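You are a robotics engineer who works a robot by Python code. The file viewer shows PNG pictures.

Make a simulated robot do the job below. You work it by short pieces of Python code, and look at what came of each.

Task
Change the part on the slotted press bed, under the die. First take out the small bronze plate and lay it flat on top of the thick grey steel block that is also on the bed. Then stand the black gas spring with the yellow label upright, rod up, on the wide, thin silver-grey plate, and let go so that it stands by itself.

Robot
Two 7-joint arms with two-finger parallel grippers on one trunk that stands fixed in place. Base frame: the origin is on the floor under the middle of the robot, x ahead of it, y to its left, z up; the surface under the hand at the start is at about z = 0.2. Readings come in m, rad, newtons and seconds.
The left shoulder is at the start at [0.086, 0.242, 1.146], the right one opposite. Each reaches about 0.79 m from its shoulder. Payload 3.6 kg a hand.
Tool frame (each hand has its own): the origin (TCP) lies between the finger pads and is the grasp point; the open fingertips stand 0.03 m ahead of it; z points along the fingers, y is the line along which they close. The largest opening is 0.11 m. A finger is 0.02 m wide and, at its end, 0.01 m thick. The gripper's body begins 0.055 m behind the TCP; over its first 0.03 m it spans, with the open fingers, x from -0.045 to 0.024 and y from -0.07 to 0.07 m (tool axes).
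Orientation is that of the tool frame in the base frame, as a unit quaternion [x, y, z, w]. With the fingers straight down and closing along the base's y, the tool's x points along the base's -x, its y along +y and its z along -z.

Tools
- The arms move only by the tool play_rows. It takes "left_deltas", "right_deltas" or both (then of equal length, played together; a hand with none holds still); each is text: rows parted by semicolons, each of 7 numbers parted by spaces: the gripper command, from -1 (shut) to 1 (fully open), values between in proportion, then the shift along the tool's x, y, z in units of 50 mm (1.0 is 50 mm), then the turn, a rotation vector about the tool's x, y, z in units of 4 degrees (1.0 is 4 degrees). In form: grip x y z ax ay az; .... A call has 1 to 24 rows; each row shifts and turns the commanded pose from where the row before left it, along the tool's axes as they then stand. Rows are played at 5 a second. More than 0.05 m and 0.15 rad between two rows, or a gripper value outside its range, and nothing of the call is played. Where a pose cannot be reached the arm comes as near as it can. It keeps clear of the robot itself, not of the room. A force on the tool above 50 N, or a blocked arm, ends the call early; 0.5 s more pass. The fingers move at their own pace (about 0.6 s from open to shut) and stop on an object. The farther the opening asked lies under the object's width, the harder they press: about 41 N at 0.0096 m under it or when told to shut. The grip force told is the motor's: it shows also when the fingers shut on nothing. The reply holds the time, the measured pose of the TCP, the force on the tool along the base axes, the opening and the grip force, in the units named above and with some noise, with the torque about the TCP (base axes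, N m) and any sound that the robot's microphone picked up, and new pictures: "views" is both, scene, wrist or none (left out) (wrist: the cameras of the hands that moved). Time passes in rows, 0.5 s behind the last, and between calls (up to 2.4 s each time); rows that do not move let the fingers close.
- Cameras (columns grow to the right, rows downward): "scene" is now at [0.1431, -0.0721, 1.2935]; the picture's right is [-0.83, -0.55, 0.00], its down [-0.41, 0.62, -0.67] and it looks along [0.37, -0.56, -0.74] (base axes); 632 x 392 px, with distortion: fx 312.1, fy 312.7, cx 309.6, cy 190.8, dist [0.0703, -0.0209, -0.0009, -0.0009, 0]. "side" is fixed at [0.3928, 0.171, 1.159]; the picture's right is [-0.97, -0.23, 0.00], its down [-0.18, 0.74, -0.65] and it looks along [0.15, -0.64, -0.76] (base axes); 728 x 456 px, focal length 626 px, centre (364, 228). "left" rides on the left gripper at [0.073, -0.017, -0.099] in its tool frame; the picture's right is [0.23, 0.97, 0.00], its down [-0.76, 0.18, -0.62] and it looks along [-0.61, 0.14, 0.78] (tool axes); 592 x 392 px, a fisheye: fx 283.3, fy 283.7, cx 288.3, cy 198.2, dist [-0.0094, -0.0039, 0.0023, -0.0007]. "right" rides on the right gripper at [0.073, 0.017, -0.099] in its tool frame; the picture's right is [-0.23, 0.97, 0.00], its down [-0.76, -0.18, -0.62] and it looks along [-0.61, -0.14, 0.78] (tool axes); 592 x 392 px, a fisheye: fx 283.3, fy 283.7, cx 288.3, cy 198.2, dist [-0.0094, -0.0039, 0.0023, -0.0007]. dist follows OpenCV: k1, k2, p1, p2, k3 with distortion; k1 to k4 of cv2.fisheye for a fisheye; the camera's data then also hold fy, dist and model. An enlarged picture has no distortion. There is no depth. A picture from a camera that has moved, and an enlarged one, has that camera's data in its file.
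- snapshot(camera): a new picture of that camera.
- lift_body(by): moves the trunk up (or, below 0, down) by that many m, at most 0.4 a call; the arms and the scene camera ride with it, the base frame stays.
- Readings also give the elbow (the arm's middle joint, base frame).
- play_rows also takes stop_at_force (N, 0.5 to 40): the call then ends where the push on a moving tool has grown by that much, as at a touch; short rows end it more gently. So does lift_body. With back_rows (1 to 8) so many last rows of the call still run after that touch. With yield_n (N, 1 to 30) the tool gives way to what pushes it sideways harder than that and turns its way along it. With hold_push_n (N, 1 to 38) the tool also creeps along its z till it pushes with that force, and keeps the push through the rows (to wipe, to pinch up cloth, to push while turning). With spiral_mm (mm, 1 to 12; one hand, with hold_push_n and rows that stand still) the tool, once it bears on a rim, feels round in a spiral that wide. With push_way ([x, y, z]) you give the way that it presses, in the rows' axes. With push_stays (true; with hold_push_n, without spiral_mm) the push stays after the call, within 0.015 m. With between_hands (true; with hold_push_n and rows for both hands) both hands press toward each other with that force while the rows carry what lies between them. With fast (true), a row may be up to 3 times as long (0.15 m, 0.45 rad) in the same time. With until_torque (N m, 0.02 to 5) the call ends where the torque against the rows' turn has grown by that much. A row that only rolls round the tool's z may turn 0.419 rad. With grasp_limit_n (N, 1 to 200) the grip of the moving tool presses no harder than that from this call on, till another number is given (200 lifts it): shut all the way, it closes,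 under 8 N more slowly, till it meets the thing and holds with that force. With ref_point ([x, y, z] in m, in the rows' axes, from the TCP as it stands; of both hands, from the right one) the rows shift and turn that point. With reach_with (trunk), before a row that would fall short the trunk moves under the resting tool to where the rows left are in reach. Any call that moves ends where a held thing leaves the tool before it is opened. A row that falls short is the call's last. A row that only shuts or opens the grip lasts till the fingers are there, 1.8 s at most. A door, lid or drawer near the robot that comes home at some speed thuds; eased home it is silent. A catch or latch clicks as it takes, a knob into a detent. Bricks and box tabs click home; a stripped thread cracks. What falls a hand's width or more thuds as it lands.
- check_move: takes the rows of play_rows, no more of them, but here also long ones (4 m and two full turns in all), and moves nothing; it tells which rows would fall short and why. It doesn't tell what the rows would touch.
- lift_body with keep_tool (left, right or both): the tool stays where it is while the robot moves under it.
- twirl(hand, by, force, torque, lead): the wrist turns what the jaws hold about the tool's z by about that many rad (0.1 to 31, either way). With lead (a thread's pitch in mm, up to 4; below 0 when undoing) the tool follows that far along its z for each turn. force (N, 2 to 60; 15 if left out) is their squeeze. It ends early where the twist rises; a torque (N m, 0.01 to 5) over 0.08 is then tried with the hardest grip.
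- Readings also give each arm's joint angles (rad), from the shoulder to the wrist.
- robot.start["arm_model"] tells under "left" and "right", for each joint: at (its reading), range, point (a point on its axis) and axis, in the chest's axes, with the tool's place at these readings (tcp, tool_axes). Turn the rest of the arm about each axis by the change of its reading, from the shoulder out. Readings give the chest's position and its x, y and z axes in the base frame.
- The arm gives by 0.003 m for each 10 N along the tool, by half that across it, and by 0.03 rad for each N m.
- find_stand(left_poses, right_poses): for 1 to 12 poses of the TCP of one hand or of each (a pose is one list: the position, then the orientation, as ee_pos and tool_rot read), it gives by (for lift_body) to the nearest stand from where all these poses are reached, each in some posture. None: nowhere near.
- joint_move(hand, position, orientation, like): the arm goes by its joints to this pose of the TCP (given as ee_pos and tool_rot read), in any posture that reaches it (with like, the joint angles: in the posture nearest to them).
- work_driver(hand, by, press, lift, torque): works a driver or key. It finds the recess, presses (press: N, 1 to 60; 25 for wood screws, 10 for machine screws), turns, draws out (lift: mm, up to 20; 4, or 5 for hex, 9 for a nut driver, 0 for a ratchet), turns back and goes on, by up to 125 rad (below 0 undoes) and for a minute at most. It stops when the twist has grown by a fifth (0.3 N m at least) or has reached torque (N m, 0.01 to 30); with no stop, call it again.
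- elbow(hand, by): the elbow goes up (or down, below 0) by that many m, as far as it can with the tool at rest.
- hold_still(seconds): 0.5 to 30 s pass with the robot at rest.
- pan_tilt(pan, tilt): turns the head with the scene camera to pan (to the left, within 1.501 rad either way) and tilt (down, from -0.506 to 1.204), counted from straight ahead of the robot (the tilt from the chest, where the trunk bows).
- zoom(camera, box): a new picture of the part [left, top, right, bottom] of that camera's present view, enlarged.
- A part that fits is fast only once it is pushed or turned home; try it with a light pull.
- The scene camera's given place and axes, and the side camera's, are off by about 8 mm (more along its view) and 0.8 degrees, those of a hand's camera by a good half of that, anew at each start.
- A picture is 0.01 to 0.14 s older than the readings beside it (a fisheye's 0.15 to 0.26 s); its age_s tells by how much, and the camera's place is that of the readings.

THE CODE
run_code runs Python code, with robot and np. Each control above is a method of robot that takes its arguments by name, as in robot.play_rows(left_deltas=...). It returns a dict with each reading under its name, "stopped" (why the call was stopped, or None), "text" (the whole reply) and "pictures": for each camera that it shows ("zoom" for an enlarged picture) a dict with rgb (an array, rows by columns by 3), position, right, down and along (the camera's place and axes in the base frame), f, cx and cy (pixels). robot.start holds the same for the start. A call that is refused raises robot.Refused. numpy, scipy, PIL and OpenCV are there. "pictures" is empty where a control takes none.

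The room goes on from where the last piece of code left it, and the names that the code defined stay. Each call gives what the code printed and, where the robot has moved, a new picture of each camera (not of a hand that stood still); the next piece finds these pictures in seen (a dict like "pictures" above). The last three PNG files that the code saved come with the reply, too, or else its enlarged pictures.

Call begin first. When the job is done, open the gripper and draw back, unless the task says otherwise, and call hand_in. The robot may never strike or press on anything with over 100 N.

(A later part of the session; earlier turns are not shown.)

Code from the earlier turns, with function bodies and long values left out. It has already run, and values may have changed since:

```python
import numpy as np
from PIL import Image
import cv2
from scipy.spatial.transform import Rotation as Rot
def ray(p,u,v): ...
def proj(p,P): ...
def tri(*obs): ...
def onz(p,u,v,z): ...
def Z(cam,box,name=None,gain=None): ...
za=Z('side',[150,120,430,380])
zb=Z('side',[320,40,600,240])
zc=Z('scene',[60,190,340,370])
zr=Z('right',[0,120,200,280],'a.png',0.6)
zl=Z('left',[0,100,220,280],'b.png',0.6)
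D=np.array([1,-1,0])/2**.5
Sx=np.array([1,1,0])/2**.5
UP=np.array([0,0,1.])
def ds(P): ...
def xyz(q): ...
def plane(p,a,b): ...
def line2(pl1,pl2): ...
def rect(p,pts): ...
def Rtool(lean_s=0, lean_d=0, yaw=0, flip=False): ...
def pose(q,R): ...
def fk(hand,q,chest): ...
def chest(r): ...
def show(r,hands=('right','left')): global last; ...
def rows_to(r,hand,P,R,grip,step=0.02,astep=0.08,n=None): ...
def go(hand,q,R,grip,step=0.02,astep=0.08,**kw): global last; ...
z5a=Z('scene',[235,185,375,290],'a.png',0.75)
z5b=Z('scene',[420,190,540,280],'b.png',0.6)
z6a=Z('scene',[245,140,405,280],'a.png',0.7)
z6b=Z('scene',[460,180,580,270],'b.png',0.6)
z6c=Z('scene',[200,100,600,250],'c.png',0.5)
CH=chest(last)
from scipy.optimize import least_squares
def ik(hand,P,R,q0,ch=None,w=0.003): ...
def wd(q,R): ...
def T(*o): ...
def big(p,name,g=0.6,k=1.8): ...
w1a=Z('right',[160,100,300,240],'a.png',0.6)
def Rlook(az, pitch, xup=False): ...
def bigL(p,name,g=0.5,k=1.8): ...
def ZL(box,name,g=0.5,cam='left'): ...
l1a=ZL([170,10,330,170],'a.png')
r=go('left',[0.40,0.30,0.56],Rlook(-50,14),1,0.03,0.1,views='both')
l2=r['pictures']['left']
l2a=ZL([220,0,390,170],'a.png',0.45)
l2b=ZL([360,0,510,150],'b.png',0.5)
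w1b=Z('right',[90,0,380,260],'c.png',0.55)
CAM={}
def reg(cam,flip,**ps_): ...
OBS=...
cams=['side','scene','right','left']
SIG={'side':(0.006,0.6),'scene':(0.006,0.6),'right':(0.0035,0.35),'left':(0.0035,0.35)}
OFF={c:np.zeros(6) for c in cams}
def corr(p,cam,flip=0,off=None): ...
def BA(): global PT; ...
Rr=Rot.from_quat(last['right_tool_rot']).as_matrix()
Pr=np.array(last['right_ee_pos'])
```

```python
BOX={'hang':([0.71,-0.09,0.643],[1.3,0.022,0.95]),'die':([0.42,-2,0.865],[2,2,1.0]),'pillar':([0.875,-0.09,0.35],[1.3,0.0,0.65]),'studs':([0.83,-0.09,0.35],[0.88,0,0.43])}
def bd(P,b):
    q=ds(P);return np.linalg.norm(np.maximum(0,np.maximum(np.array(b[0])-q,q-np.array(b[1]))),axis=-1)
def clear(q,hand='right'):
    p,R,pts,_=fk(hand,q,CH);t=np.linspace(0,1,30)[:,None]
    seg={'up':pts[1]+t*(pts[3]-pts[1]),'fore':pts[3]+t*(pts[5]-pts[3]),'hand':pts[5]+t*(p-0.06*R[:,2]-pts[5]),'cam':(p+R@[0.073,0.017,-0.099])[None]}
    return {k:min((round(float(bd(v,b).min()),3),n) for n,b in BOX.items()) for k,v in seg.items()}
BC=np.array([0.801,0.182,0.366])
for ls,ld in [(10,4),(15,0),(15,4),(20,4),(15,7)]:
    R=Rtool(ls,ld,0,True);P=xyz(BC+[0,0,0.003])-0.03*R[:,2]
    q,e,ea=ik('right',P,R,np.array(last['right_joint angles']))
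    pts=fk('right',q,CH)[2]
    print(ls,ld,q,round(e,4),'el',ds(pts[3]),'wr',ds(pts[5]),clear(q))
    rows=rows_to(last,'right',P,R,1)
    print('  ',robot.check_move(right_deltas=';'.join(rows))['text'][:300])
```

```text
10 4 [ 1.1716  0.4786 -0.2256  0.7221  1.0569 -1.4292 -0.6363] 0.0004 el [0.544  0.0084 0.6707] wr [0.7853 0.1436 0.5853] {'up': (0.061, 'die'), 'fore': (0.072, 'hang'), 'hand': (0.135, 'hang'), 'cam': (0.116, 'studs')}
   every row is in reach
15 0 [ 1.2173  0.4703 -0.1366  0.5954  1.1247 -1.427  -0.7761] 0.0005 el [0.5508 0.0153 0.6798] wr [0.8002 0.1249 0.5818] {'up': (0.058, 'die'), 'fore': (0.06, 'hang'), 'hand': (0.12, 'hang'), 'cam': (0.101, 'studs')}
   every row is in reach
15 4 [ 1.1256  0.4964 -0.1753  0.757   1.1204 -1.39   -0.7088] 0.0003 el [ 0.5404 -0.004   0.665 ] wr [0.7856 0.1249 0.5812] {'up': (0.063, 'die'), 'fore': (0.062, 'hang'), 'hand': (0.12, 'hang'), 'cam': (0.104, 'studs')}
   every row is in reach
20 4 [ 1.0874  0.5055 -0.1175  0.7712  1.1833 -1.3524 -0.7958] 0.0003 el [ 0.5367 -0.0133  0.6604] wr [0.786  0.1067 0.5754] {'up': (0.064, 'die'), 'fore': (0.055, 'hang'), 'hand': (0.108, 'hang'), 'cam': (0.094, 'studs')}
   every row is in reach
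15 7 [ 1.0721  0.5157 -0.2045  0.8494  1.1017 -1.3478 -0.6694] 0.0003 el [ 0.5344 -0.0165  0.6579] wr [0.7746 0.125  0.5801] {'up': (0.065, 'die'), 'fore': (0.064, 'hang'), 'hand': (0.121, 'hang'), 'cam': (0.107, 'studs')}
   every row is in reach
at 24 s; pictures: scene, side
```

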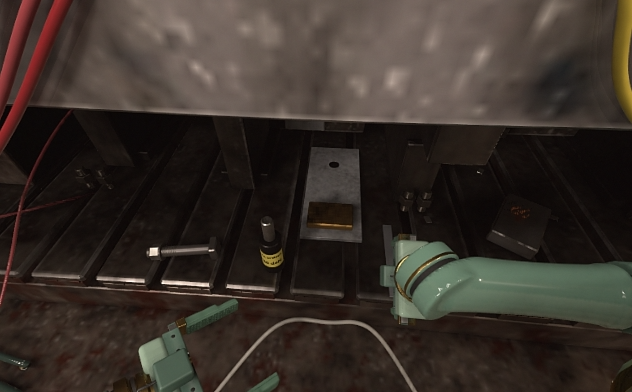

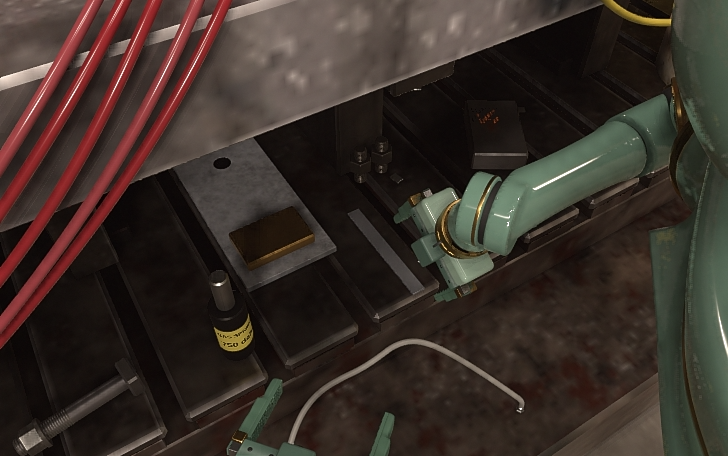

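```python
r=go('left',[0.42,0.25,0.54],Rlook(-25,24),1,0.03,0.1)
r=go('right',[0.68,0.165,0.46],Rtool(7,8,0,True),1,0.015,0.06)
print(clear(last['right_joint angles']))
r=robot.elbow(hand='right',by=-0.06);show(r,('right',));print(clear(last['right_joint angles']))
l3=robot.snapshot(camera='left')['pictures']['left'];bigL(l3,'a.png')
```

```text
t 25.4 stopped None chest [0.1856, 0.0008, 0.8893] pitch 30.9 [-0.002, 0.761]
left tcp dsz [0.4212 0.2517 0.5404] F [-0.3, -0.7, -0.1] w 0.1098 0.0 q [0.674, 0.208, -0.96, 1.922, 0.75, -0.815, -0.103]
   sh [-0.0285  0.3148  0.8795] el [-0.0163  0.385   0.5743] wr [0.2637 0.3261 0.6184] fkerr [-0.0001  0.0006  0.0007]
t 28.5 stopped None chest [0.1856, 0.0007, 0.8893] pitch 30.9 [-0.002, 0.761]
right tcp dsz [0.6802 0.1646 0.4608] F [0.3, -0.4, -0.1] w 0.11 0.1 q [0.77, 0.723, -0.363, 1.677, 1.227, -1.758, 0.099]
   sh [ 0.3134 -0.0271  0.8794] el [ 0.5116 -0.1099  0.6513] wr [0.6535 0.1424 0.6481] fkerr [0.0007 0.0017 0.0006]
{'up': (0.071, 'die'), 'fore': (0.108, 'hang'), 'hand': (0.133, 'hang'), 'cam': (0.128, 'hang')}
t 29.7 stopped None chest [0.1856, 0.0008, 0.8894] pitch 30.9 [-0.002, 0.761]
right tcp dsz [0.6804 0.1645 0.4611] F [-0.3, 0.2, 1.2] w 0.11 0.0 q [0.702, 0.337, 0.061, 1.677, 1.023, -2.051, -0.124]
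   sh [ 0.3133 -0.0271  0.8796] el [ 0.4415 -0.0473  0.5943] wr [0.6538 0.142  0.6484] fkerr [0.0006 0.0018 0.0006]
{'up': (0.091, 'die'), 'fore': (0.127, 'hang'), 'hand': (0.132, 'hang'), 'cam': (0.127, 'hang')}
at 30 s; pictures: scene, right, left, side, a.png
```

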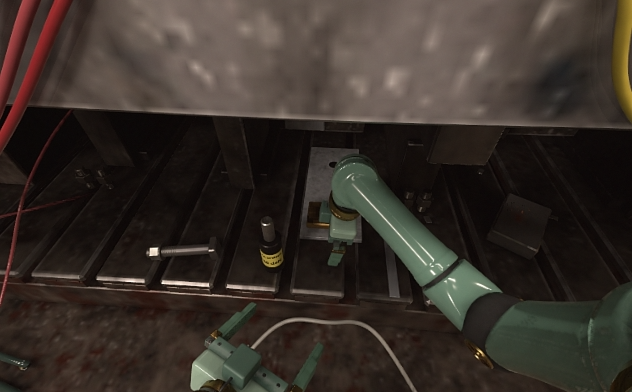

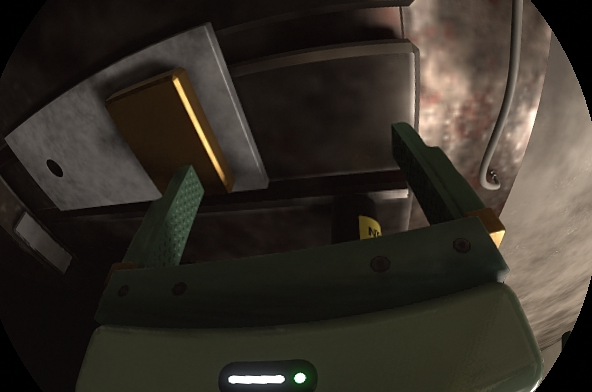

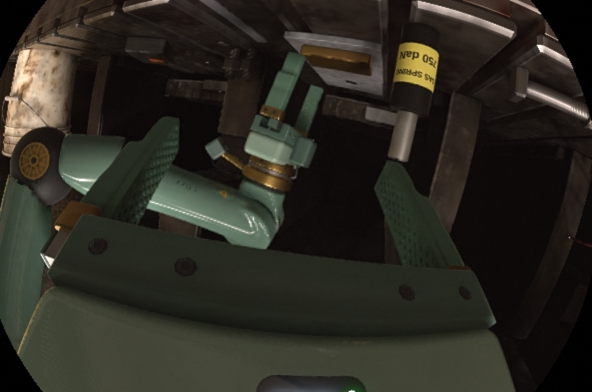

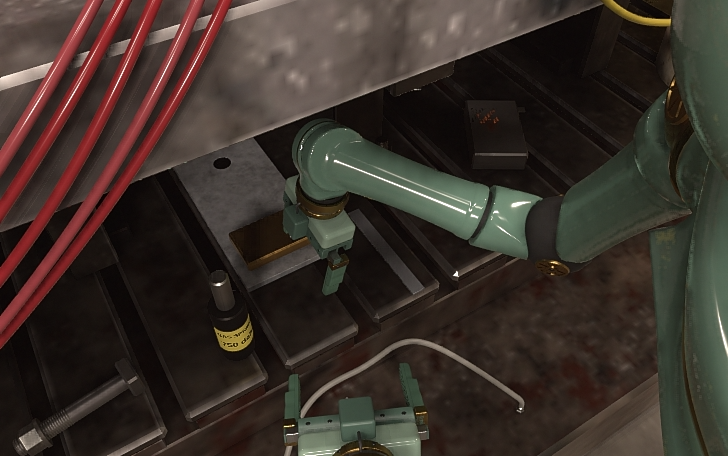

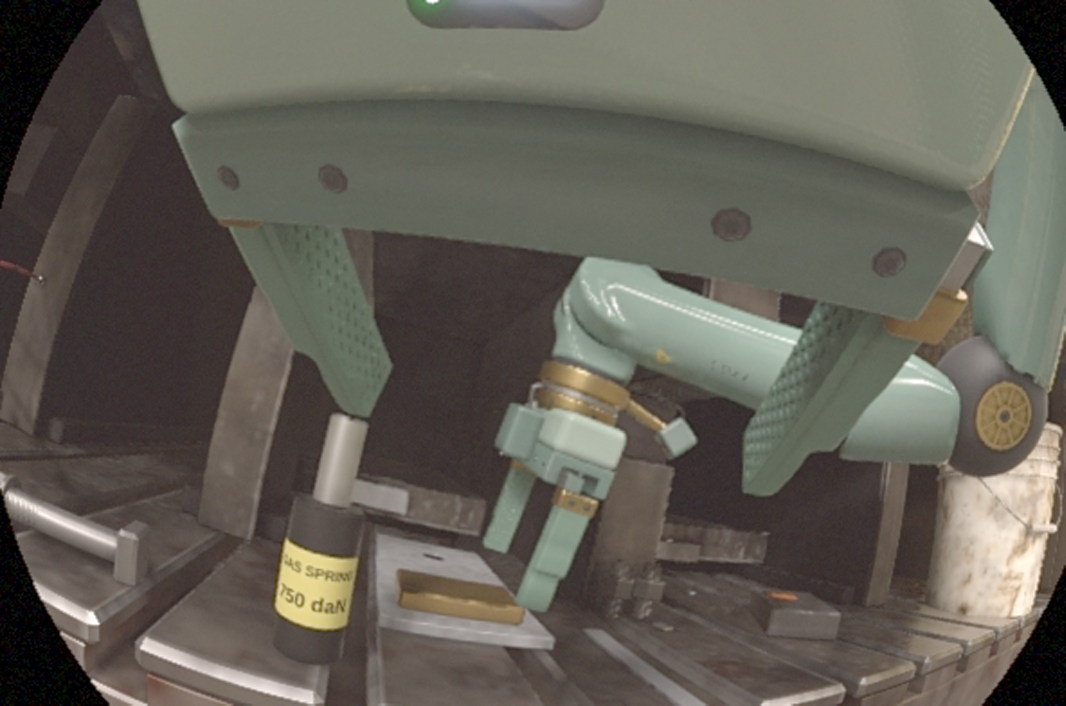

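```python
Rg=Rtool(7,3,0,True)
Pg=xyz([0.801,0.182,0.3675])-0.03*Rg[:,2]
q,e,ea=ik('right',Pg,Rg,np.array(last['right_joint angles']));print(q,e,clear(q))
print(robot.check_move(right_deltas=';'.join(rows_to(last,'right',Pg,Rg,1)))['text'])
r=go('right',ds(Pg)+[0,0,0.04],Rg,1,0.01,0.04,views='both');print(clear(last['right_joint angles']))
w2=r['pictures']['right']
def box_pts(c,size,az=0):
    R=Rot.from_euler('z',az,degrees=True).as_matrix()
    return xyz(np.array([[i,j,k] for k in(-.5,.5) for i,j in[(-.5,-.5),(.5,-.5),(.5,.5),(-.5,.5)]])*size@R.T+c)
def overlay(p,cam,flip,boxes,name,g=0.6):
    im=np.ascontiguousarray((255*(p['rgb']/255.)**g).astype(np.uint8));pc=corr(p,cam,flip)
    for b in boxes:
        for u,v in proj(pc,b):
            if abs(u)<5000 and abs(v)<5000: cv2.circle(im,(int(round(u)),int(round(v))),2,(255,0,0),-1)
    Image.fromarray(im).save(name)
w2a=Z('right',[170,30,430,290])
bb=box_pts([0.801,0.182,0.373],[0.075,0.12,0.02])
overlay(w2a,'right',0,[bb],'a.png')
l4=ZL([230,10,400,180],'b.png');overlay(l4,'left',1,[bb],'b.png')
```

```text
[ 1.2213  0.3986 -0.0636  0.6339  0.8731 -1.4841 -0.6702] 0.00026752882912985977 {'up': (0.061, 'die'), 'fore': (0.085, 'hang'), 'hand': (0.145, 'hang'), 'cam': (0.121, 'studs')}
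every row is in reach
t 32.8 stopped None chest [0.1856, 0.0007, 0.8893] pitch 30.9 [-0.002, 0.761]
right tcp dsz [0.7983 0.179  0.4397] F [-0.1, -0.2, -0.4] w 0.11 0.1 q [1.159, 0.419, -0.023, 0.878, 0.955, -1.716, -0.518]
   sh [ 0.3134 -0.0271  0.8794] el [0.5367 0.0175 0.6642] wr [0.7881 0.1561 0.627 ] fkerr [ 0.0002  0.0003 -0.001 ]
{'up': (0.064, 'die'), 'fore': (0.08, 'hang'), 'hand': (0.135, 'hang'), 'cam': (0.137, 'hang')}
at 33 s; pictures: scene, right, side, a.png, b.png
```

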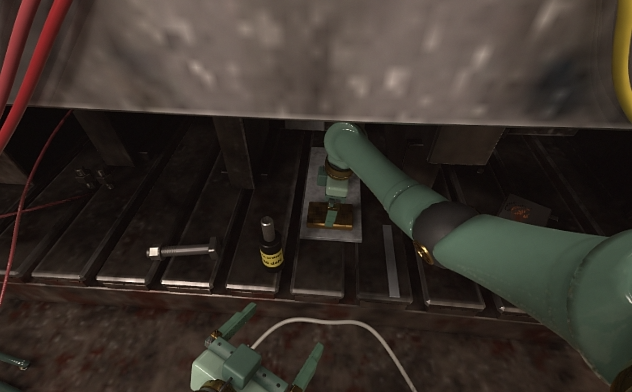

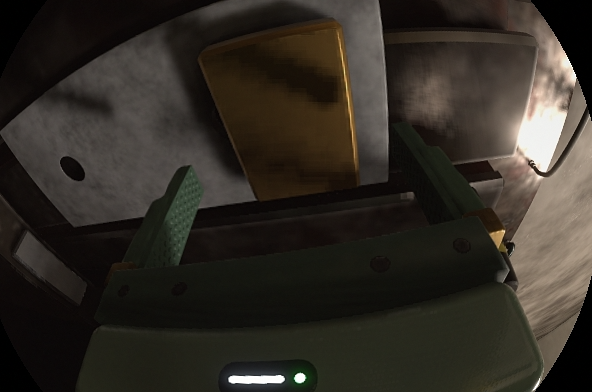

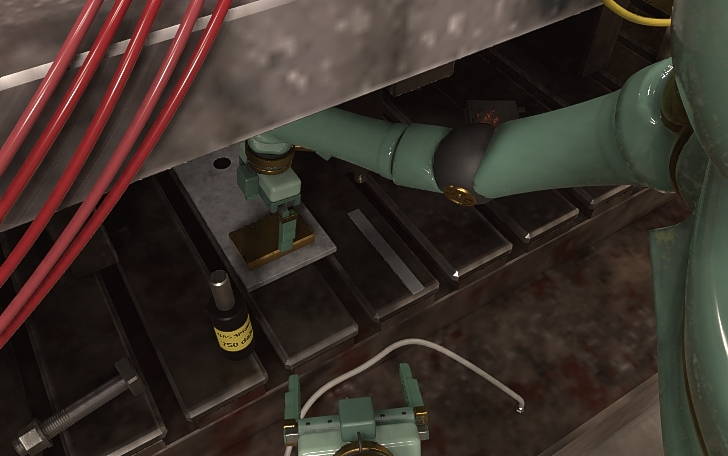

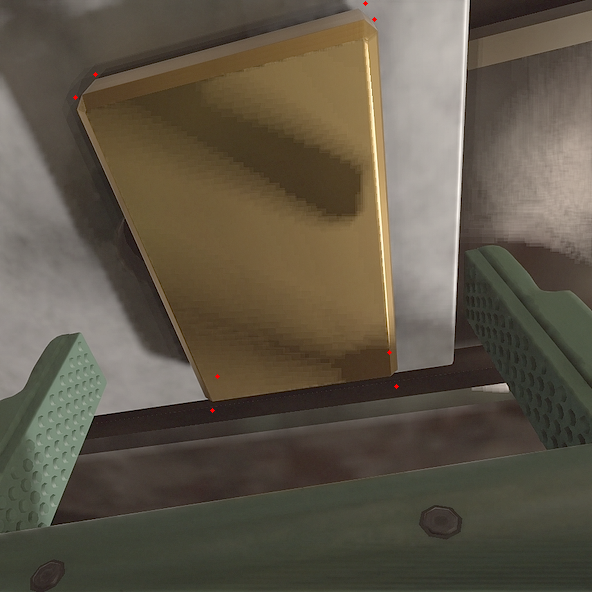

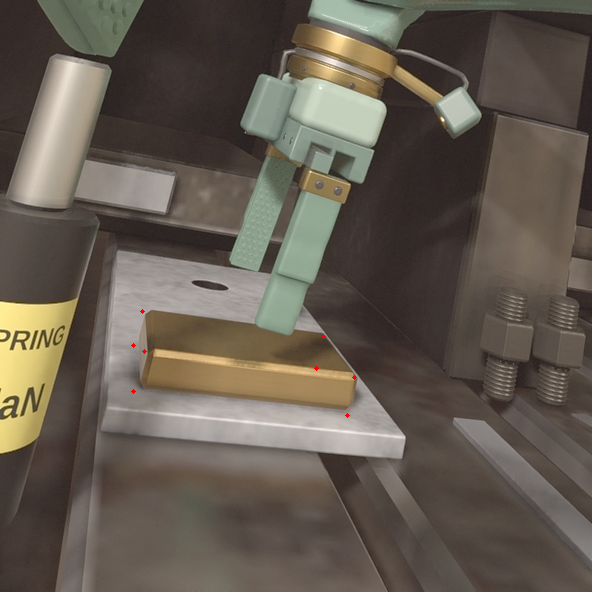

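```python
Pg=xyz([0.801,0.181,0.3675])-0.03*Rg[:,2]
r=go('right',ds(Pg)+[0,0,0.028],Rg,0.72,0.004)
r=go('right',ds(Pg)+[0,0,-0.004],Rg,0.72,0.002,stop_at_force=4,views='both')
def tips(r,h='right'):
    R=Rot.from_quat(r[h+'_tool_rot']).as_matrix();P=np.array(r[h+'_ee_pos']);w=r[h+'_gripper_width']/2
    return ds([P+R@[0,w,0.03],P+R@[0,-w,0.03]])
print(tips(r))
l4=ZL([250,10,400,130],'b.png')
```

```text
t 34.0 stopped None chest [0.1856, 0.0007, 0.8893] pitch 30.9 [-0.002, 0.761]
right tcp dsz [0.7999 0.1778 0.4239] F [0.0, 0.1, -0.5] w 0.0951 0.1 q [1.175, 0.417, -0.04, 0.805, 0.93, -1.641, -0.569]
   sh [ 0.3134 -0.0271  0.8794] el [0.5386 0.0208 0.6668] wr [0.7894 0.155  0.6132] fkerr [-0.      0.0003  0.001 ]
t 36.5 stopped stopped in row 10 (right hand): the force on the tool changed by as much as was asked; the commanded pose now lies on the row's line, as far along as the tool got chest [0.1857, 0.0007, 0.8893] pitch 30.9 [-0.003, 0.761]
right tcp dsz [0.7999 0.1786 0.411 ] F [0.5, -0.9, 0.7] w 0.0951 0.1 q [1.196, 0.41, -0.058, 0.728, 0.904, -1.562, -0.614]
   sh [ 0.3135 -0.027   0.8794] el [0.5405 0.0262 0.6701] wr [0.7897 0.1559 0.6003] fkerr [0.001 0.    0.001]
[[0.7541 0.1822 0.3786]
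 [0.849  0.1822 0.3839]]
at 36 s; pictures: scene, right, side, b.png
```

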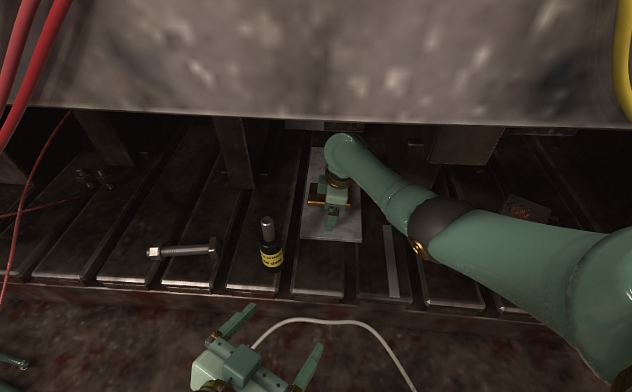

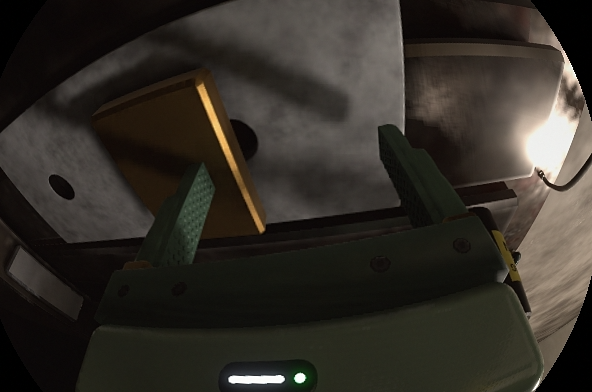

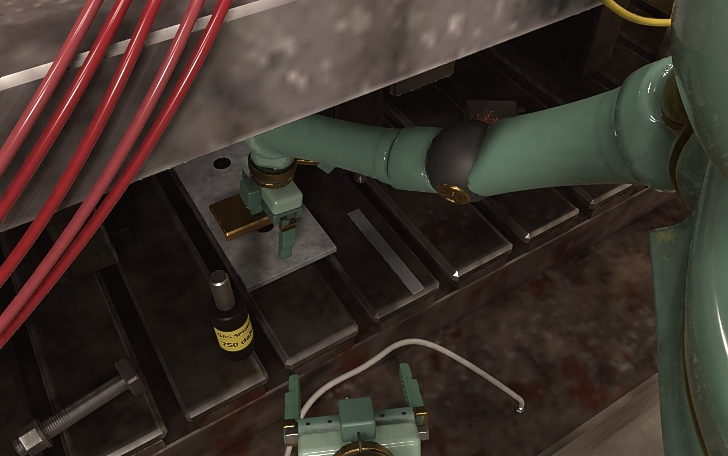

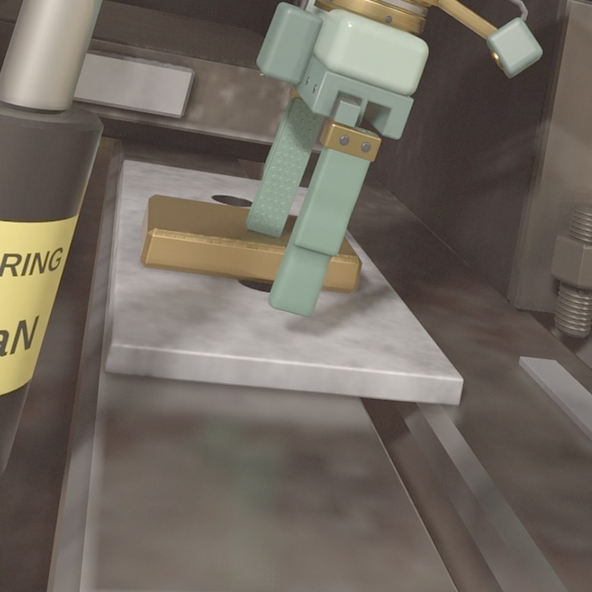

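```python
print(r['text'])
r=go('right',[0.795,0.178,0.445],Rg,0.72,0.006,views='both')
r=robot.hold_still(seconds=1.0);last=r
w3a=Z('right',[70,20,330,280],'a.png',0.55)
l5=ZL([270,20,390,130],'b.png')
s5=Z('side',[170,140,350,300],'c.png',0.6)
```

```text
time: 36.5
left_ee_pos: [0.4757, -0.1198, 0.5402]
left_tool_rot: [0.481, 0.688, -0.313, 0.444]
left_contact_force: [-0.5, -0.3, 0.8]
left_torque: [0.0, -0.01, -0.02]
left_gripper_width: 0.1098
left_gripper_force: 0.0
left_joint angles: [0.674, 0.208, -0.96, 1.922, 0.75, -0.817, -0.103]
left_elbow: [0.2568, 0.2838, 0.5742]
right_ee_pos: [0.6919, -0.4393, 0.411]
right_tool_rot: [-0.383, 0.921, -0.003, 0.066]
right_contact_force: [0.5, -0.9, 0.7]
right_torque: [-0.03, -0.04, 0.0]
right_gripper_width: 0.0951
right_gripper_force: 0.1
right_joint angles: [1.196, 0.41, -0.058, 0.728, 0.904, -1.562, -0.614]
right_elbow: [0.4021, -0.3676, 0.6694]
right joints allow a turn about the tool's z of: [4.189, -2.443]
trunk travel left (down, up): [-0.003, 0.761]
chest position: [0.1857, 0.0007, 0.8893]
chest axes: [[0.8579, 0.0, -0.5138], [0.0, 1.0, 0.0001], [0.5138, -0.0001, 0.8579]]
head pan, tilt: [-0.7, 0.801]
stopped in row 10 (right hand): the force on the tool changed by as much as was asked; the commanded pose now lies on the row's line, as far along as the tool got
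t 38.1 stopped None chest [0.1857, 0.0007, 0.8893] pitch 30.9 [-0.003, 0.761]
right tcp dsz [0.7963 0.1764 0.4457] F [-0.5, -0.5, 0.3] w 0.0951 0.1 q [1.143, 0.422, -0.009, 0.925, 0.977, -1.77, -0.487]
   sh [ 0.3135 -0.027   0.8794] el [0.535  0.014  0.6616] wr [0.7867 0.1543 0.6339] fkerr [-0.0002  0.0012 -0.0003]
at 39 s; pictures: scene, right, side, a.png, b.png, c.png
```

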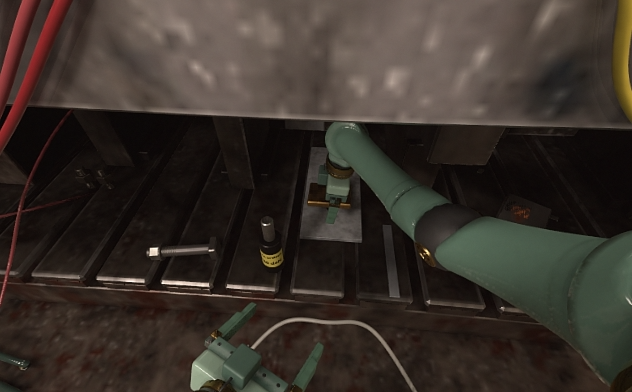

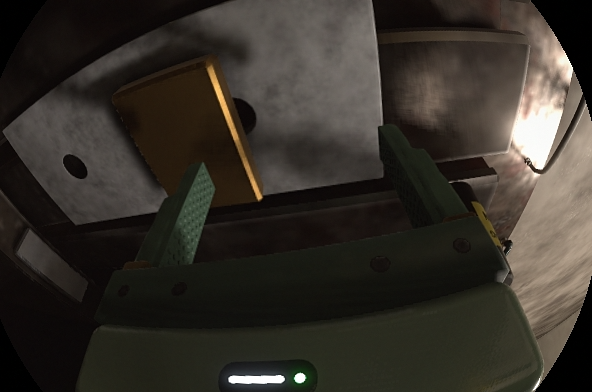

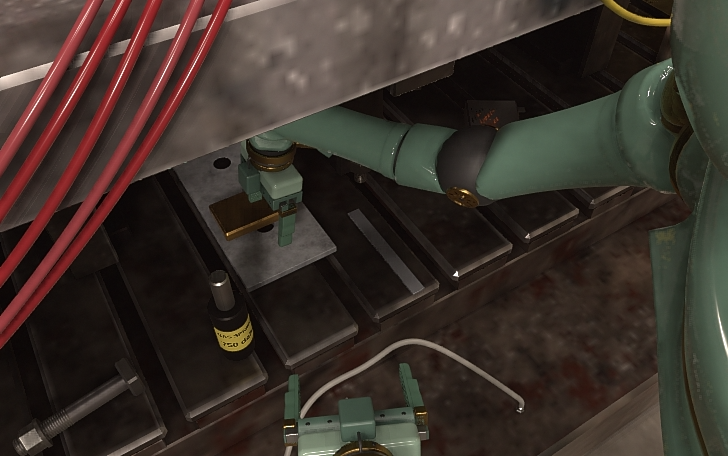

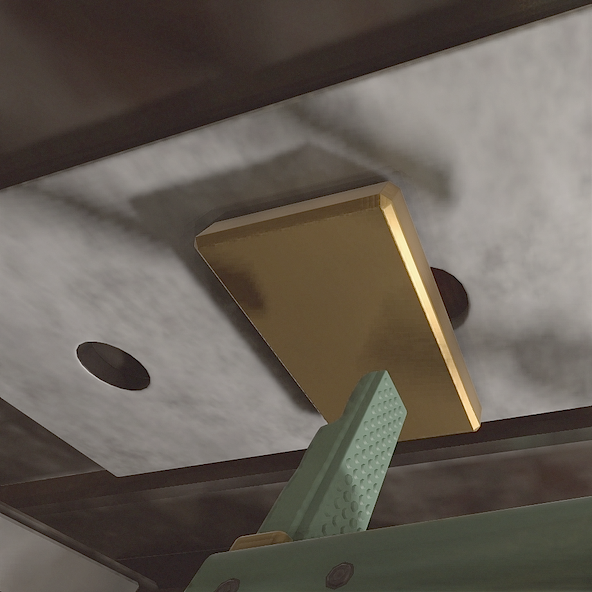

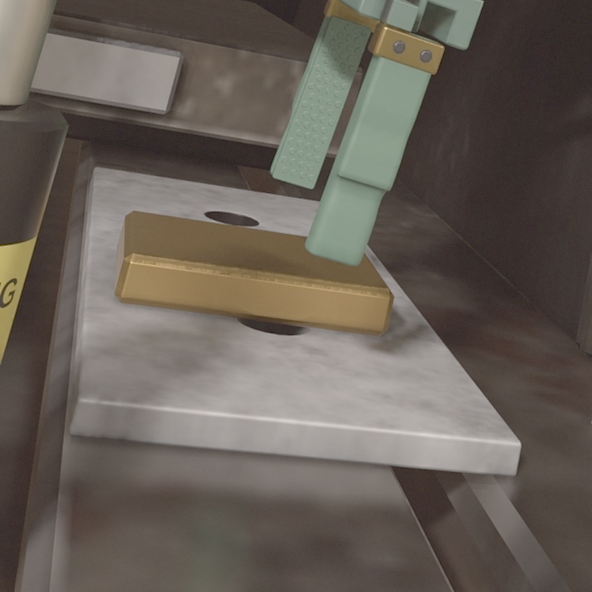

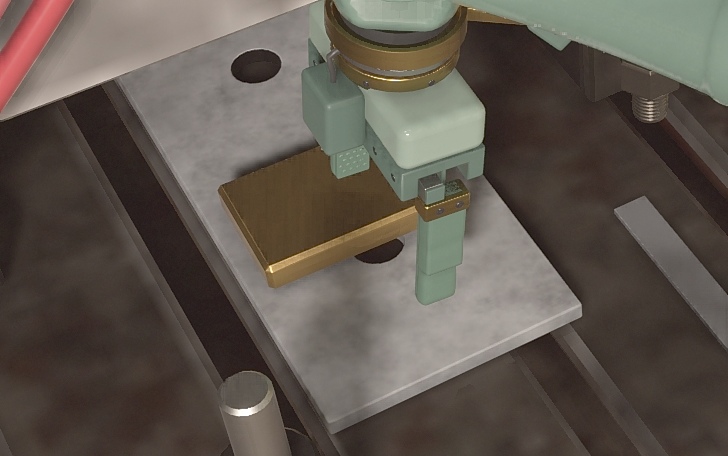

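```python
cw=corr(w3a,'right');cl=corr(l5,'left',1);cs=corr(s5,'side')
print('NL',T((cw,476,430),(cl,130,255),(cs,270,266)))
print('NR',T((cw,383,204),(cl,391,291)))
print('FL',T((cl,130,211),(cs,220,186)), ds(onz(cs,220,186,0.382)))
print('FR',ds(onz(cw,196,246,0.382)))
print('hole2',ds(onz(cs,378,246,0.3635)),ds(onz(cs,355,252,0.3635)),ds(onz(cs,403,244,0.3635)))
Rz=Rot.from_quat(last['right_tool_rot']).as_matrix()
for ls,ld in [(15,5),(15,10),(15,13),(15,16),(15,20),(10,20),(10,25),(10,30)]:
    R=Rtool(ls,ld,0,True);P=xyz([0.864,0.181,0.366+0.04*np.sin(np.radians(ld))])-0.03*R[:,2]
    q,e,ea=ik('right',P,R,np.array(last['right_joint angles']))
    pts=fk('right',q,CH)[2]
    print(ls,ld,round(q[3],2),round(e,4),round(np.linalg.norm(pts[5]-pts[1]),3),'wr',ds(pts[5]),clear(q))
    print('  ',robot.check_move(right_deltas=';'.join(rows_to(last,'right',P,R,1)))['text'][:200])
```

```text
NL (array([0.8371, 0.2427, 0.3833]), [0.0026, 0.0011, 0.0017])
NR (array([0.8326, 0.1287, 0.3855]), [0.0002, 0.0002])
FL (array([0.911 , 0.243 , 0.3849]), [0.0007, 0.0007]) [0.9137 0.2431 0.382 ]
FR [0.9072 0.1283 0.382 ]
hole2 [0.8371 0.1788 0.3635] [0.84   0.1924 0.3635] [0.8307 0.1656 0.3635]
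15 5 0.2 0.0168 0.603 wr [0.82   0.1188 0.5877] {'up': (0.041, 'die'), 'fore': (0.062, 'hang'), 'hand': (0.111, 'hang'), 'cam': (0.089, 'studs')}
   right hand would fall short: row 4, 5 (row 4: the arm is stretched; short by 0.014 m and 0.017 rad; no clear posture reaches the last pose from here; with reach_with the robot looks for a place from w
15 10 0.21 0.0067 0.603 wr [0.8173 0.122  0.5846] {'up': (0.042, 'die'), 'fore': (0.065, 'hang'), 'hand': (0.116, 'hang'), 'cam': (0.089, 'studs')}
   right hand would fall short: row 4 (row 4: the arm is stretched; short by 0.012 m and 0.035 rad; no clear posture reaches the last pose from here; with reach_with the robot looks for a place from whic
15 13 0.28 0.001 0.602 wr [0.8148 0.1237 0.5824] {'up': (0.046, 'die'), 'fore': (0.065, 'hang'), 'hand': (0.118, 'hang'), 'cam': (0.089, 'studs')}
   every row is in reach
15 16 0.52 0.0002 0.595 wr [0.8051 0.124  0.5814] {'up': (0.056, 'die'), 'fore': (0.061, 'hang'), 'hand': (0.119, 'hang'), 'cam': (0.09, 'studs')}
   every row is in reach
15 20 0.69 0.0001 0.584 wr [0.7912 0.124  0.5794] {'up': (0.062, 'die'), 'fore': (0.064, 'hang'), 'hand': (0.12, 'hang'), 'cam': (0.09, 'studs')}
   every row is in reach
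10 20 0.66 0.0001 0.586 wr [0.7898 0.1427 0.5833] {'up': (0.061, 'die'), 'fore': (0.074, 'hang'), 'hand': (0.135, 'hang'), 'cam': (0.103, 'studs')}
   every row is in reach
10 25 0.81 0.0001 0.574 wr [0.7724 0.1427 0.5793] {'up': (0.066, 'die'), 'fore': (0.079, 'hang'), 'hand': (0.136, 'hang'), 'cam': (0.104, 'studs')}
   every row is in reach
10 30 0.92 0.0 0.564 wr [0.7556 0.1427 0.5737] {'up': (0.07, 'die'), 'fore': (0.087, 'hang'), 'hand': (0.139, 'hang'), 'cam': (0.105, 'studs')}
   every row is in reach
at 39 s; pictures: scene, side
```

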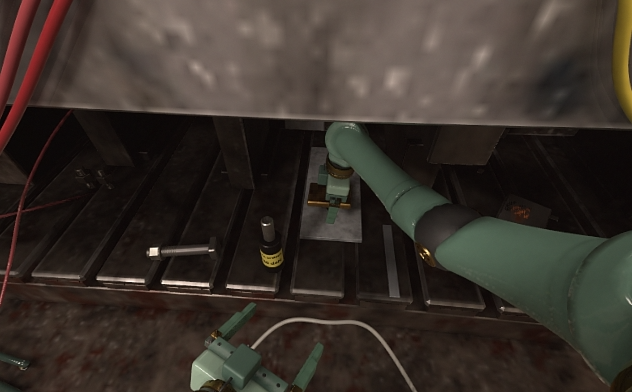

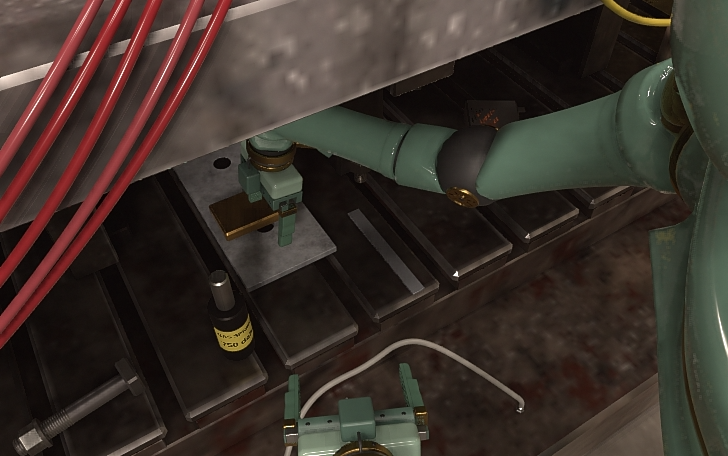

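```python
Pd=xyz([0.804,0.186,0.381])-0.03*Rg[:,2]
r=go('right',ds(Pd)+[0,0,0.012],Rg,1,0.006)
r=go('right',ds(Pd)+[0,0,-0.004],Rg,1,0.002,stop_at_force=4);print(tips(r))
rows=rows_to(last,'right',np.array(last['right_ee_pos'])-0.024*D,None,1,0.003)
r=robot.play_rows(right_deltas=';'.join(['1 0 0 0 0 0 0']*5+rows),hold_push_n=16,views='both');show(r,('right',));print(tips(r));print(r['text'][-400:],r['right_torque'])
l5=ZL([270,20,390,130],'b.png')
```

```text
t 40.5 stopped None chest [0.1856, 0.0007, 0.8893] pitch 30.9 [-0.003, 0.761]
right tcp dsz [0.8014 0.1834 0.4198] F [-0.3, -0.1, 0.5] w 0.1098 0.1 q [1.206, 0.407, -0.056, 0.749, 0.913, -1.606, -0.585]
   sh [ 0.3134 -0.0271  0.8794] el [0.5414 0.0283 0.6718] wr [0.791  0.1614 0.6101] fkerr [0.0004 0.0009 0.002 ]
t 42.1 stopped None chest [0.1853, 0.0009, 0.8895] pitch 30.9 [-0.003, 0.761]
right tcp dsz [0.8027 0.1826 0.4101] F [-1.0, 1.4, 2.1] w 0.1097 0.1 q [1.229, 0.405, -0.07, 0.67, 0.894, -1.534, -0.637]
   sh [ 0.3131 -0.0272  0.8797] el [0.544  0.0325 0.6765] wr [0.7926 0.1593 0.5995] fkerr [ 0.0001 -0.0001  0.0011]
[[0.7496 0.1862 0.3774]
 [0.8591 0.1862 0.3833]]
t 45.4 stopped None chest [0.1851, 0.0006, 0.8895] pitch 30.8 [-0.003, 0.761]
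right tcp dsz [0.7848 0.1828 0.407 ] F [3.7, -6.1, 16.3] w 0.1098 0.5 q [1.098, 0.398, -0.056, 0.885, 0.892, -1.58, -0.539]
   sh [ 0.3132 -0.0275  0.8798] el [0.5235 0.0136 0.6513] wr [0.7672 0.1598 0.596 ] fkerr [0.0008 0.0005 0.0013]
[[0.7329 0.1867 0.3723]
 [0.8423 0.1864 0.3825]]
_gripper_force: 0.5
right_joint angles: [1.098, 0.398, -0.056, 0.885, 0.892, -1.58, -0.539]
right_elbow: [0.3798, -0.3617, 0.6522]
right joints allow a turn about the tool's z of: [4.363, -2.443]
trunk travel left (down, up): [-0.003, 0.761]
chest position: [0.1851, 0.0006, 0.8895]
chest axes: [[0.8587, -0.0004, -0.5125], [0.0, 1.0, -0.0007], [0.5125, 0.0006, 0.8587]]
head pan, tilt: [-0.7, 0.801] [-0.91, -0.69, -0.01]
at 45 s; pictures: scene, right, side, b.png
```

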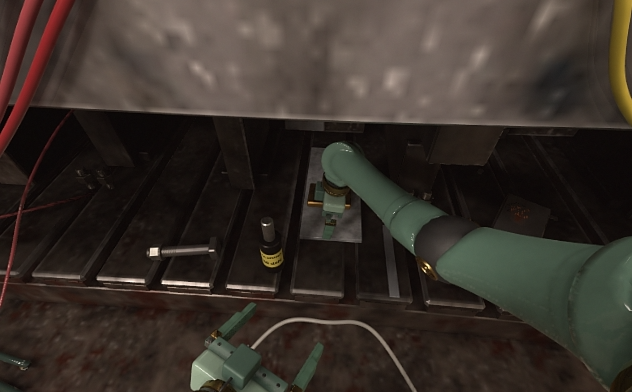

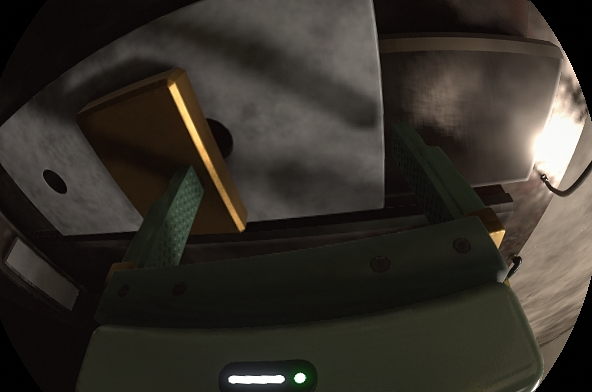

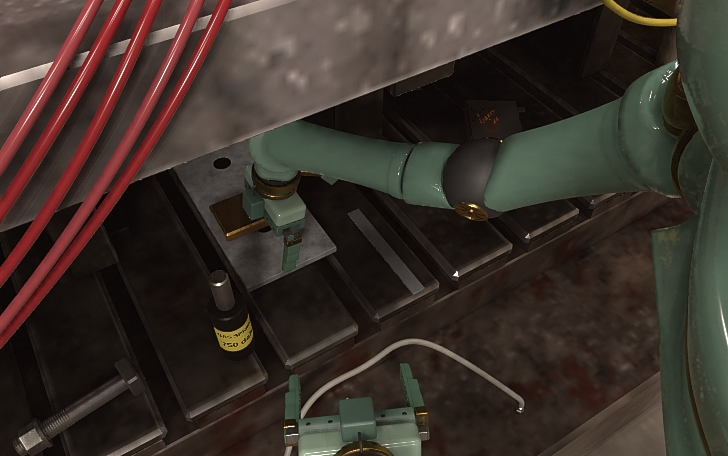

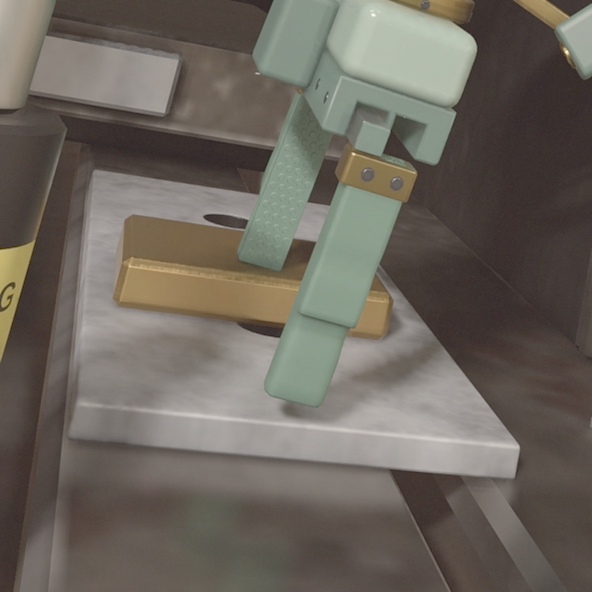

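```python
r=go('right',ds(last['right_ee_pos'])+[0,0,0.014],Rg,1,0.004)
r=go('right',ds(Pd)+[0.002,0,0.010],Rg,1,0.006)
r=go('right',ds(Pd)+[0.002,0,-0.004],Rg,1,0.002,stop_at_force=4);print(tips(r))
r=robot.play_rows(right_deltas=';'.join(['1 0 0 0 0 0 0']*8),hold_push_n=32);show(r,('right',));print(tips(r))
rows=rows_to(last,'right',np.array(last['right_ee_pos'])-0.02*D,None,1,0.004)
r=robot.play_rows(right_deltas=';'.join(['1 0 0 0 0 0 0']*2+rows),hold_push_n=32,views='both');show(r,('right',));print(tips(r),r['right_torque'])
l5=ZL([270,20,390,130],'b.png');s5=Z('side',[170,140,350,300],'c.png',0.6)
```

```text
t 46.6 stopped None chest [0.1857, 0.0001, 0.8892] pitch 30.9 [-0.003, 0.761]
right tcp dsz [0.7797 0.1824 0.4124] F [0.5, 0.2, -0.5] w 0.1098 0.0 q [1.136, 0.396, -0.033, 0.843, 0.949, -1.677, -0.527]
   sh [ 0.3139 -0.0275  0.8793] el [0.53   0.0196 0.6573] wr [0.7775 0.1592 0.6022] fkerr [ 0.0002 -0.0009  0.0012]
t 47.9 stopped None chest [0.1858, -0.0, 0.8893] pitch 30.9 [-0.003, 0.761]
right tcp dsz [0.8044 0.1827 0.4215] F [-0.4, -0.1, -0.5] w 0.1098 0.1 q [1.232, 0.41, -0.059, 0.7, 0.911, -1.585, -0.611]
   sh [ 0.3141 -0.0275  0.8794] el [0.5463 0.0311 0.6773] wr [0.7968 0.1593 0.6098] fkerr [ 0.001  -0.001  -0.0001]
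t 50.1 stopped stopped in row 8 (right hand): the force on the tool changed by as much as was asked; the commanded pose now lies on the row's line, as far along as the tool got chest [0.1858, -0.0, 0.8893] pitch 30.9 [-0.002, 0.761]
right tcp dsz [0.8043 0.1817 0.4094] F [0.7, -0.6, -0.4] w 0.1098 0.1 q [1.23, 0.407, -0.072, 0.667, 0.892, -1.527, -0.639]
   sh [ 0.3141 -0.0275  0.8794] el [0.5454 0.0318 0.6765] wr [0.794  0.1581 0.5989] fkerr [ 0.0002 -0.0008  0.0012]
[[0.7512 0.1856 0.3765]
 [0.8608 0.1853 0.3829]]
t 52.0 stopped None chest [0.183, 0.0021, 0.8888] pitch 30.7 [-0.002, 0.761]
right tcp dsz [0.8098 0.1855 0.407 ] F [-12.1, 4.4, 30.1] w 0.1089 0.0 q [1.244, 0.398, -0.101, 0.623, 0.841, -1.433, -0.653]
   sh [ 0.3106 -0.028   0.8795] el [0.543  0.0365 0.6794] wr [0.7885 0.1632 0.5931] fkerr [-0.0005  0.0007 -0.0015]
[[0.7589 0.1896 0.3716]
 [0.8672 0.1884 0.3832]]
t 53.9 stopped None chest [0.1835, 0.0016, 0.8887] pitch 30.7 [-0.002, 0.761]
right tcp dsz [0.7967 0.1856 0.4049] F [7.1, -9.8, 28.2] w 0.1101 0.4 q [1.127, 0.398, -0.084, 0.824, 0.845, -1.489, -0.578]
   sh [ 0.3113 -0.028   0.8793] el [0.5262 0.0186 0.656 ] wr [0.7687 0.1629 0.5911] fkerr [-0.0006  0.0021 -0.0005]
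[[0.7463 0.1896 0.3678]
 [0.8553 0.1891 0.383 ]] [-1.58, -1.22, -0.02]
at 54 s; pictures: scene, right, side, b.png, c.png
```

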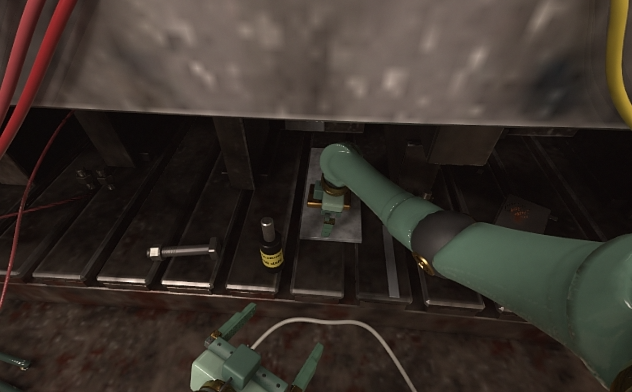

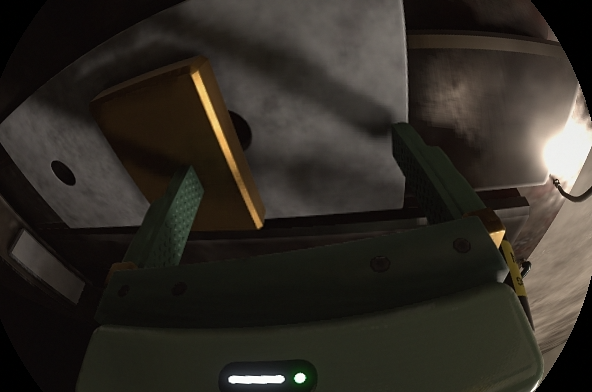

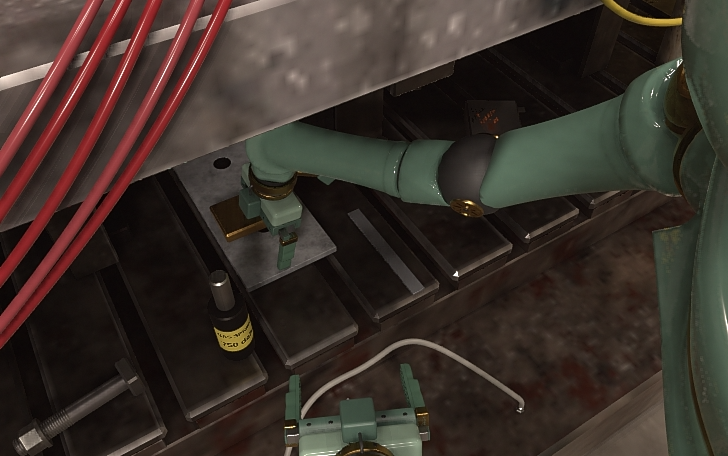

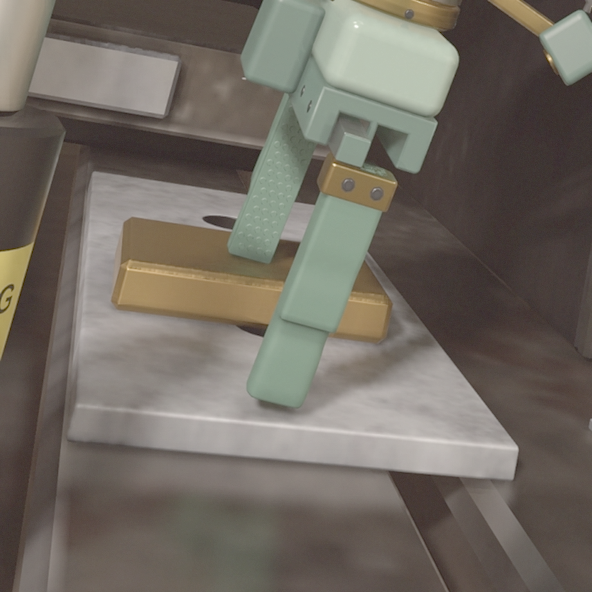

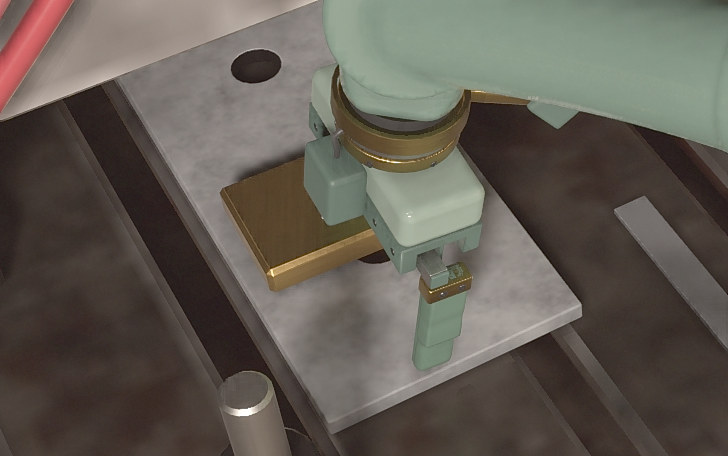

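```python
r=go('right',[0.785,0.184,0.45],Rg,1,0.005,views='both')
w3a=Z('right',[70,20,330,280],'a.png',0.55);l5=ZL([270,20,390,130],'b.png');s5=Z('side',[170,140,350,300],'c.png',0.6)
CH=chest(last);SH=fk('right',last['right_joint angles'],CH)[2][1]
def Rsk(phi,lam,th):
    # closing azimuth phi, lean lam toward azimuth phi+90, lean th along the closing line
    R=Rtool(0,0,0,True)
    R=Rot.from_rotvec(np.cross(-UP,Sx)*np.radians(lam)).as_matrix()@R
    R=Rot.from_rotvec(np.cross(-UP,D)*np.radians(th)).as_matrix()@R
    return Rot.from_rotvec(UP*np.radians(phi)).as_matrix()@R
gx,gy,gz=np.meshgrid(np.linspace(-.01,.01,5),[0,.01],np.linspace(-.03,.03,31));FP=np.stack([gx.ravel(),gy.ravel(),gz.ravel()],1)
def fingers(P,R,w=0.11):
    a=FP+[0,w/2,0];b=a*[1,-1,1];return ds(P+a@R.T),ds(P+b@R.T)   # near(+y), far(-y)
out=[]
for phi in [-15,-20,-25,-30]:
  for lam in [15,20,25,30,35]:
    for th in [2,4,6,8]:
      for sc in [0.16,0.17,0.18]:
        R=Rsk(phi,lam,th);P=xyz([0.87,sc,0.37])-0.03*R[:,2]
        n,f=fingers(P,R);P=P+UP*(0.3655-n[:,2].min());n,f=fingers(P,R)
        n2=n[n[:,2]<0.385];f2=f[(f[:,2]<0.385)&(f[:,1]>0.123)]
        if len(f2)==0: continue
        gap=f2[:,0].min()-n2[:,0].max()-0.076
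        P=P+D*(0.9085+gap/2-f2[:,0].min())
        w=np.linalg.norm(P-0.19*R[:,2]-SH)
        out.append((phi,lam,th,sc,gap,0.3835-f2[:,2].min(),f2[:,1].max(),w,P,R))
good=[o for o in out if o[7]<0.599 and o[4]>0.007 and o[5]>0.006]
q0=np.array(last['right_joint angles']);q0[1]=0.3
for o in good:
    q,e,_=ik('right',o[8],o[9],q0);c=clear(q)
    print(o[:4],np.round(o[4:8],4),'q4 %.2f'%q[3],c['fore'],c['hand'],c['cam'])
```

```text
t 56.3 stopped None chest [0.1859, -0.0003, 0.8889] pitch 30.9 [-0.002, 0.761]
right tcp dsz [0.7778 0.183  0.4351] F [-0.4, 0.9, -0.3] w 0.11 0.1 q [1.147, 0.396, -0.002, 0.895, 1.012, -1.824, -0.464]
   sh [ 0.3143 -0.0276  0.879 ] el [0.5326 0.0205 0.6593] wr [0.7831 0.1609 0.6234] fkerr [-0.0004  0.0002 -0.0004]
(-25, 30, 4, 0.16) [0.0136 0.0096 0.1448 0.5971] q4 0.48 (0.033, 'hang') (0.089, 'hang') (0.065, 'studs')
(-25, 30, 4, 0.17) [0.0136 0.0096 0.1548 0.5987] q4 0.44 (0.036, 'hang') (0.095, 'hang') (0.074, 'studs')
(-25, 35, 4, 0.16) [0.0137 0.0096 0.1406 0.595 ] q4 0.52 (0.041, 'hang') (0.085, 'pillar') (0.059, 'studs')
(-25, 35, 4, 0.17) [0.0137 0.0096 0.1506 0.5964] q4 0.49 (0.041, 'hang') (0.091, 'pillar') (0.068, 'studs')
(-25, 35, 4, 0.18) [0.0137 0.0096 0.1606 0.598 ] q4 0.46 (0.042, 'hang') (0.098, 'pillar') (0.076, 'studs')
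(-30, 25, 4, 0.16) [0.0094 0.0096 0.1406 0.5956] q4 0.51 (0.039, 'hang') (0.095, 'hang') (0.083, 'studs')
(-30, 25, 4, 0.17) [0.0073 0.0096 0.1506 0.5985] q4 0.45 (0.044, 'hang') (0.102, 'hang') (0.091, 'studs')
(-30, 30, 2, 0.16) [0.0096 0.0138 0.1401 0.5958] q4 0.51 (0.037, 'hang') (0.092, 'hang') (0.073, 'studs')
(-30, 30, 4, 0.16) [0.0098 0.0096 0.1402 0.5905] q4 0.60 (0.043, 'hang') (0.092, 'hang') (0.076, 'studs')
(-30, 30, 4, 0.17) [0.0073 0.0096 0.1502 0.5933] q4 0.56 (0.044, 'hang') (0.098, 'hang') (0.084, 'studs')
(-30, 30, 4, 0.18) [0.0073 0.0096 0.1602 0.5952] q4 0.52 (0.048, 'hang') (0.104, 'hang') (0.092, 'studs')
(-30, 35, 2, 0.16) [0.0096 0.0138 0.1397 0.5926] q4 0.57 (0.046, 'hang') (0.09, 'pillar') (0.069, 'studs')
(-30, 35, 4, 0.16) [0.01   0.0096 0.1362 0.5874] q4 0.65 (0.051, 'hang') (0.094, 'hang') (0.071, 'studs')
(-30, 35, 4, 0.17) [0.0075 0.0096 0.1462 0.5899] q4 0.61 (0.051, 'hang') (0.098, 'hang') (0.078, 'studs')
(-30, 35, 4, 0.18) [0.0075 0.0096 0.1562 0.5916] q4 0.58 (0.052, 'hang') (0.103, 'hang') (0.087, 'studs')
at 56 s; pictures: scene, right, side, a.png, b.png, c.png
```

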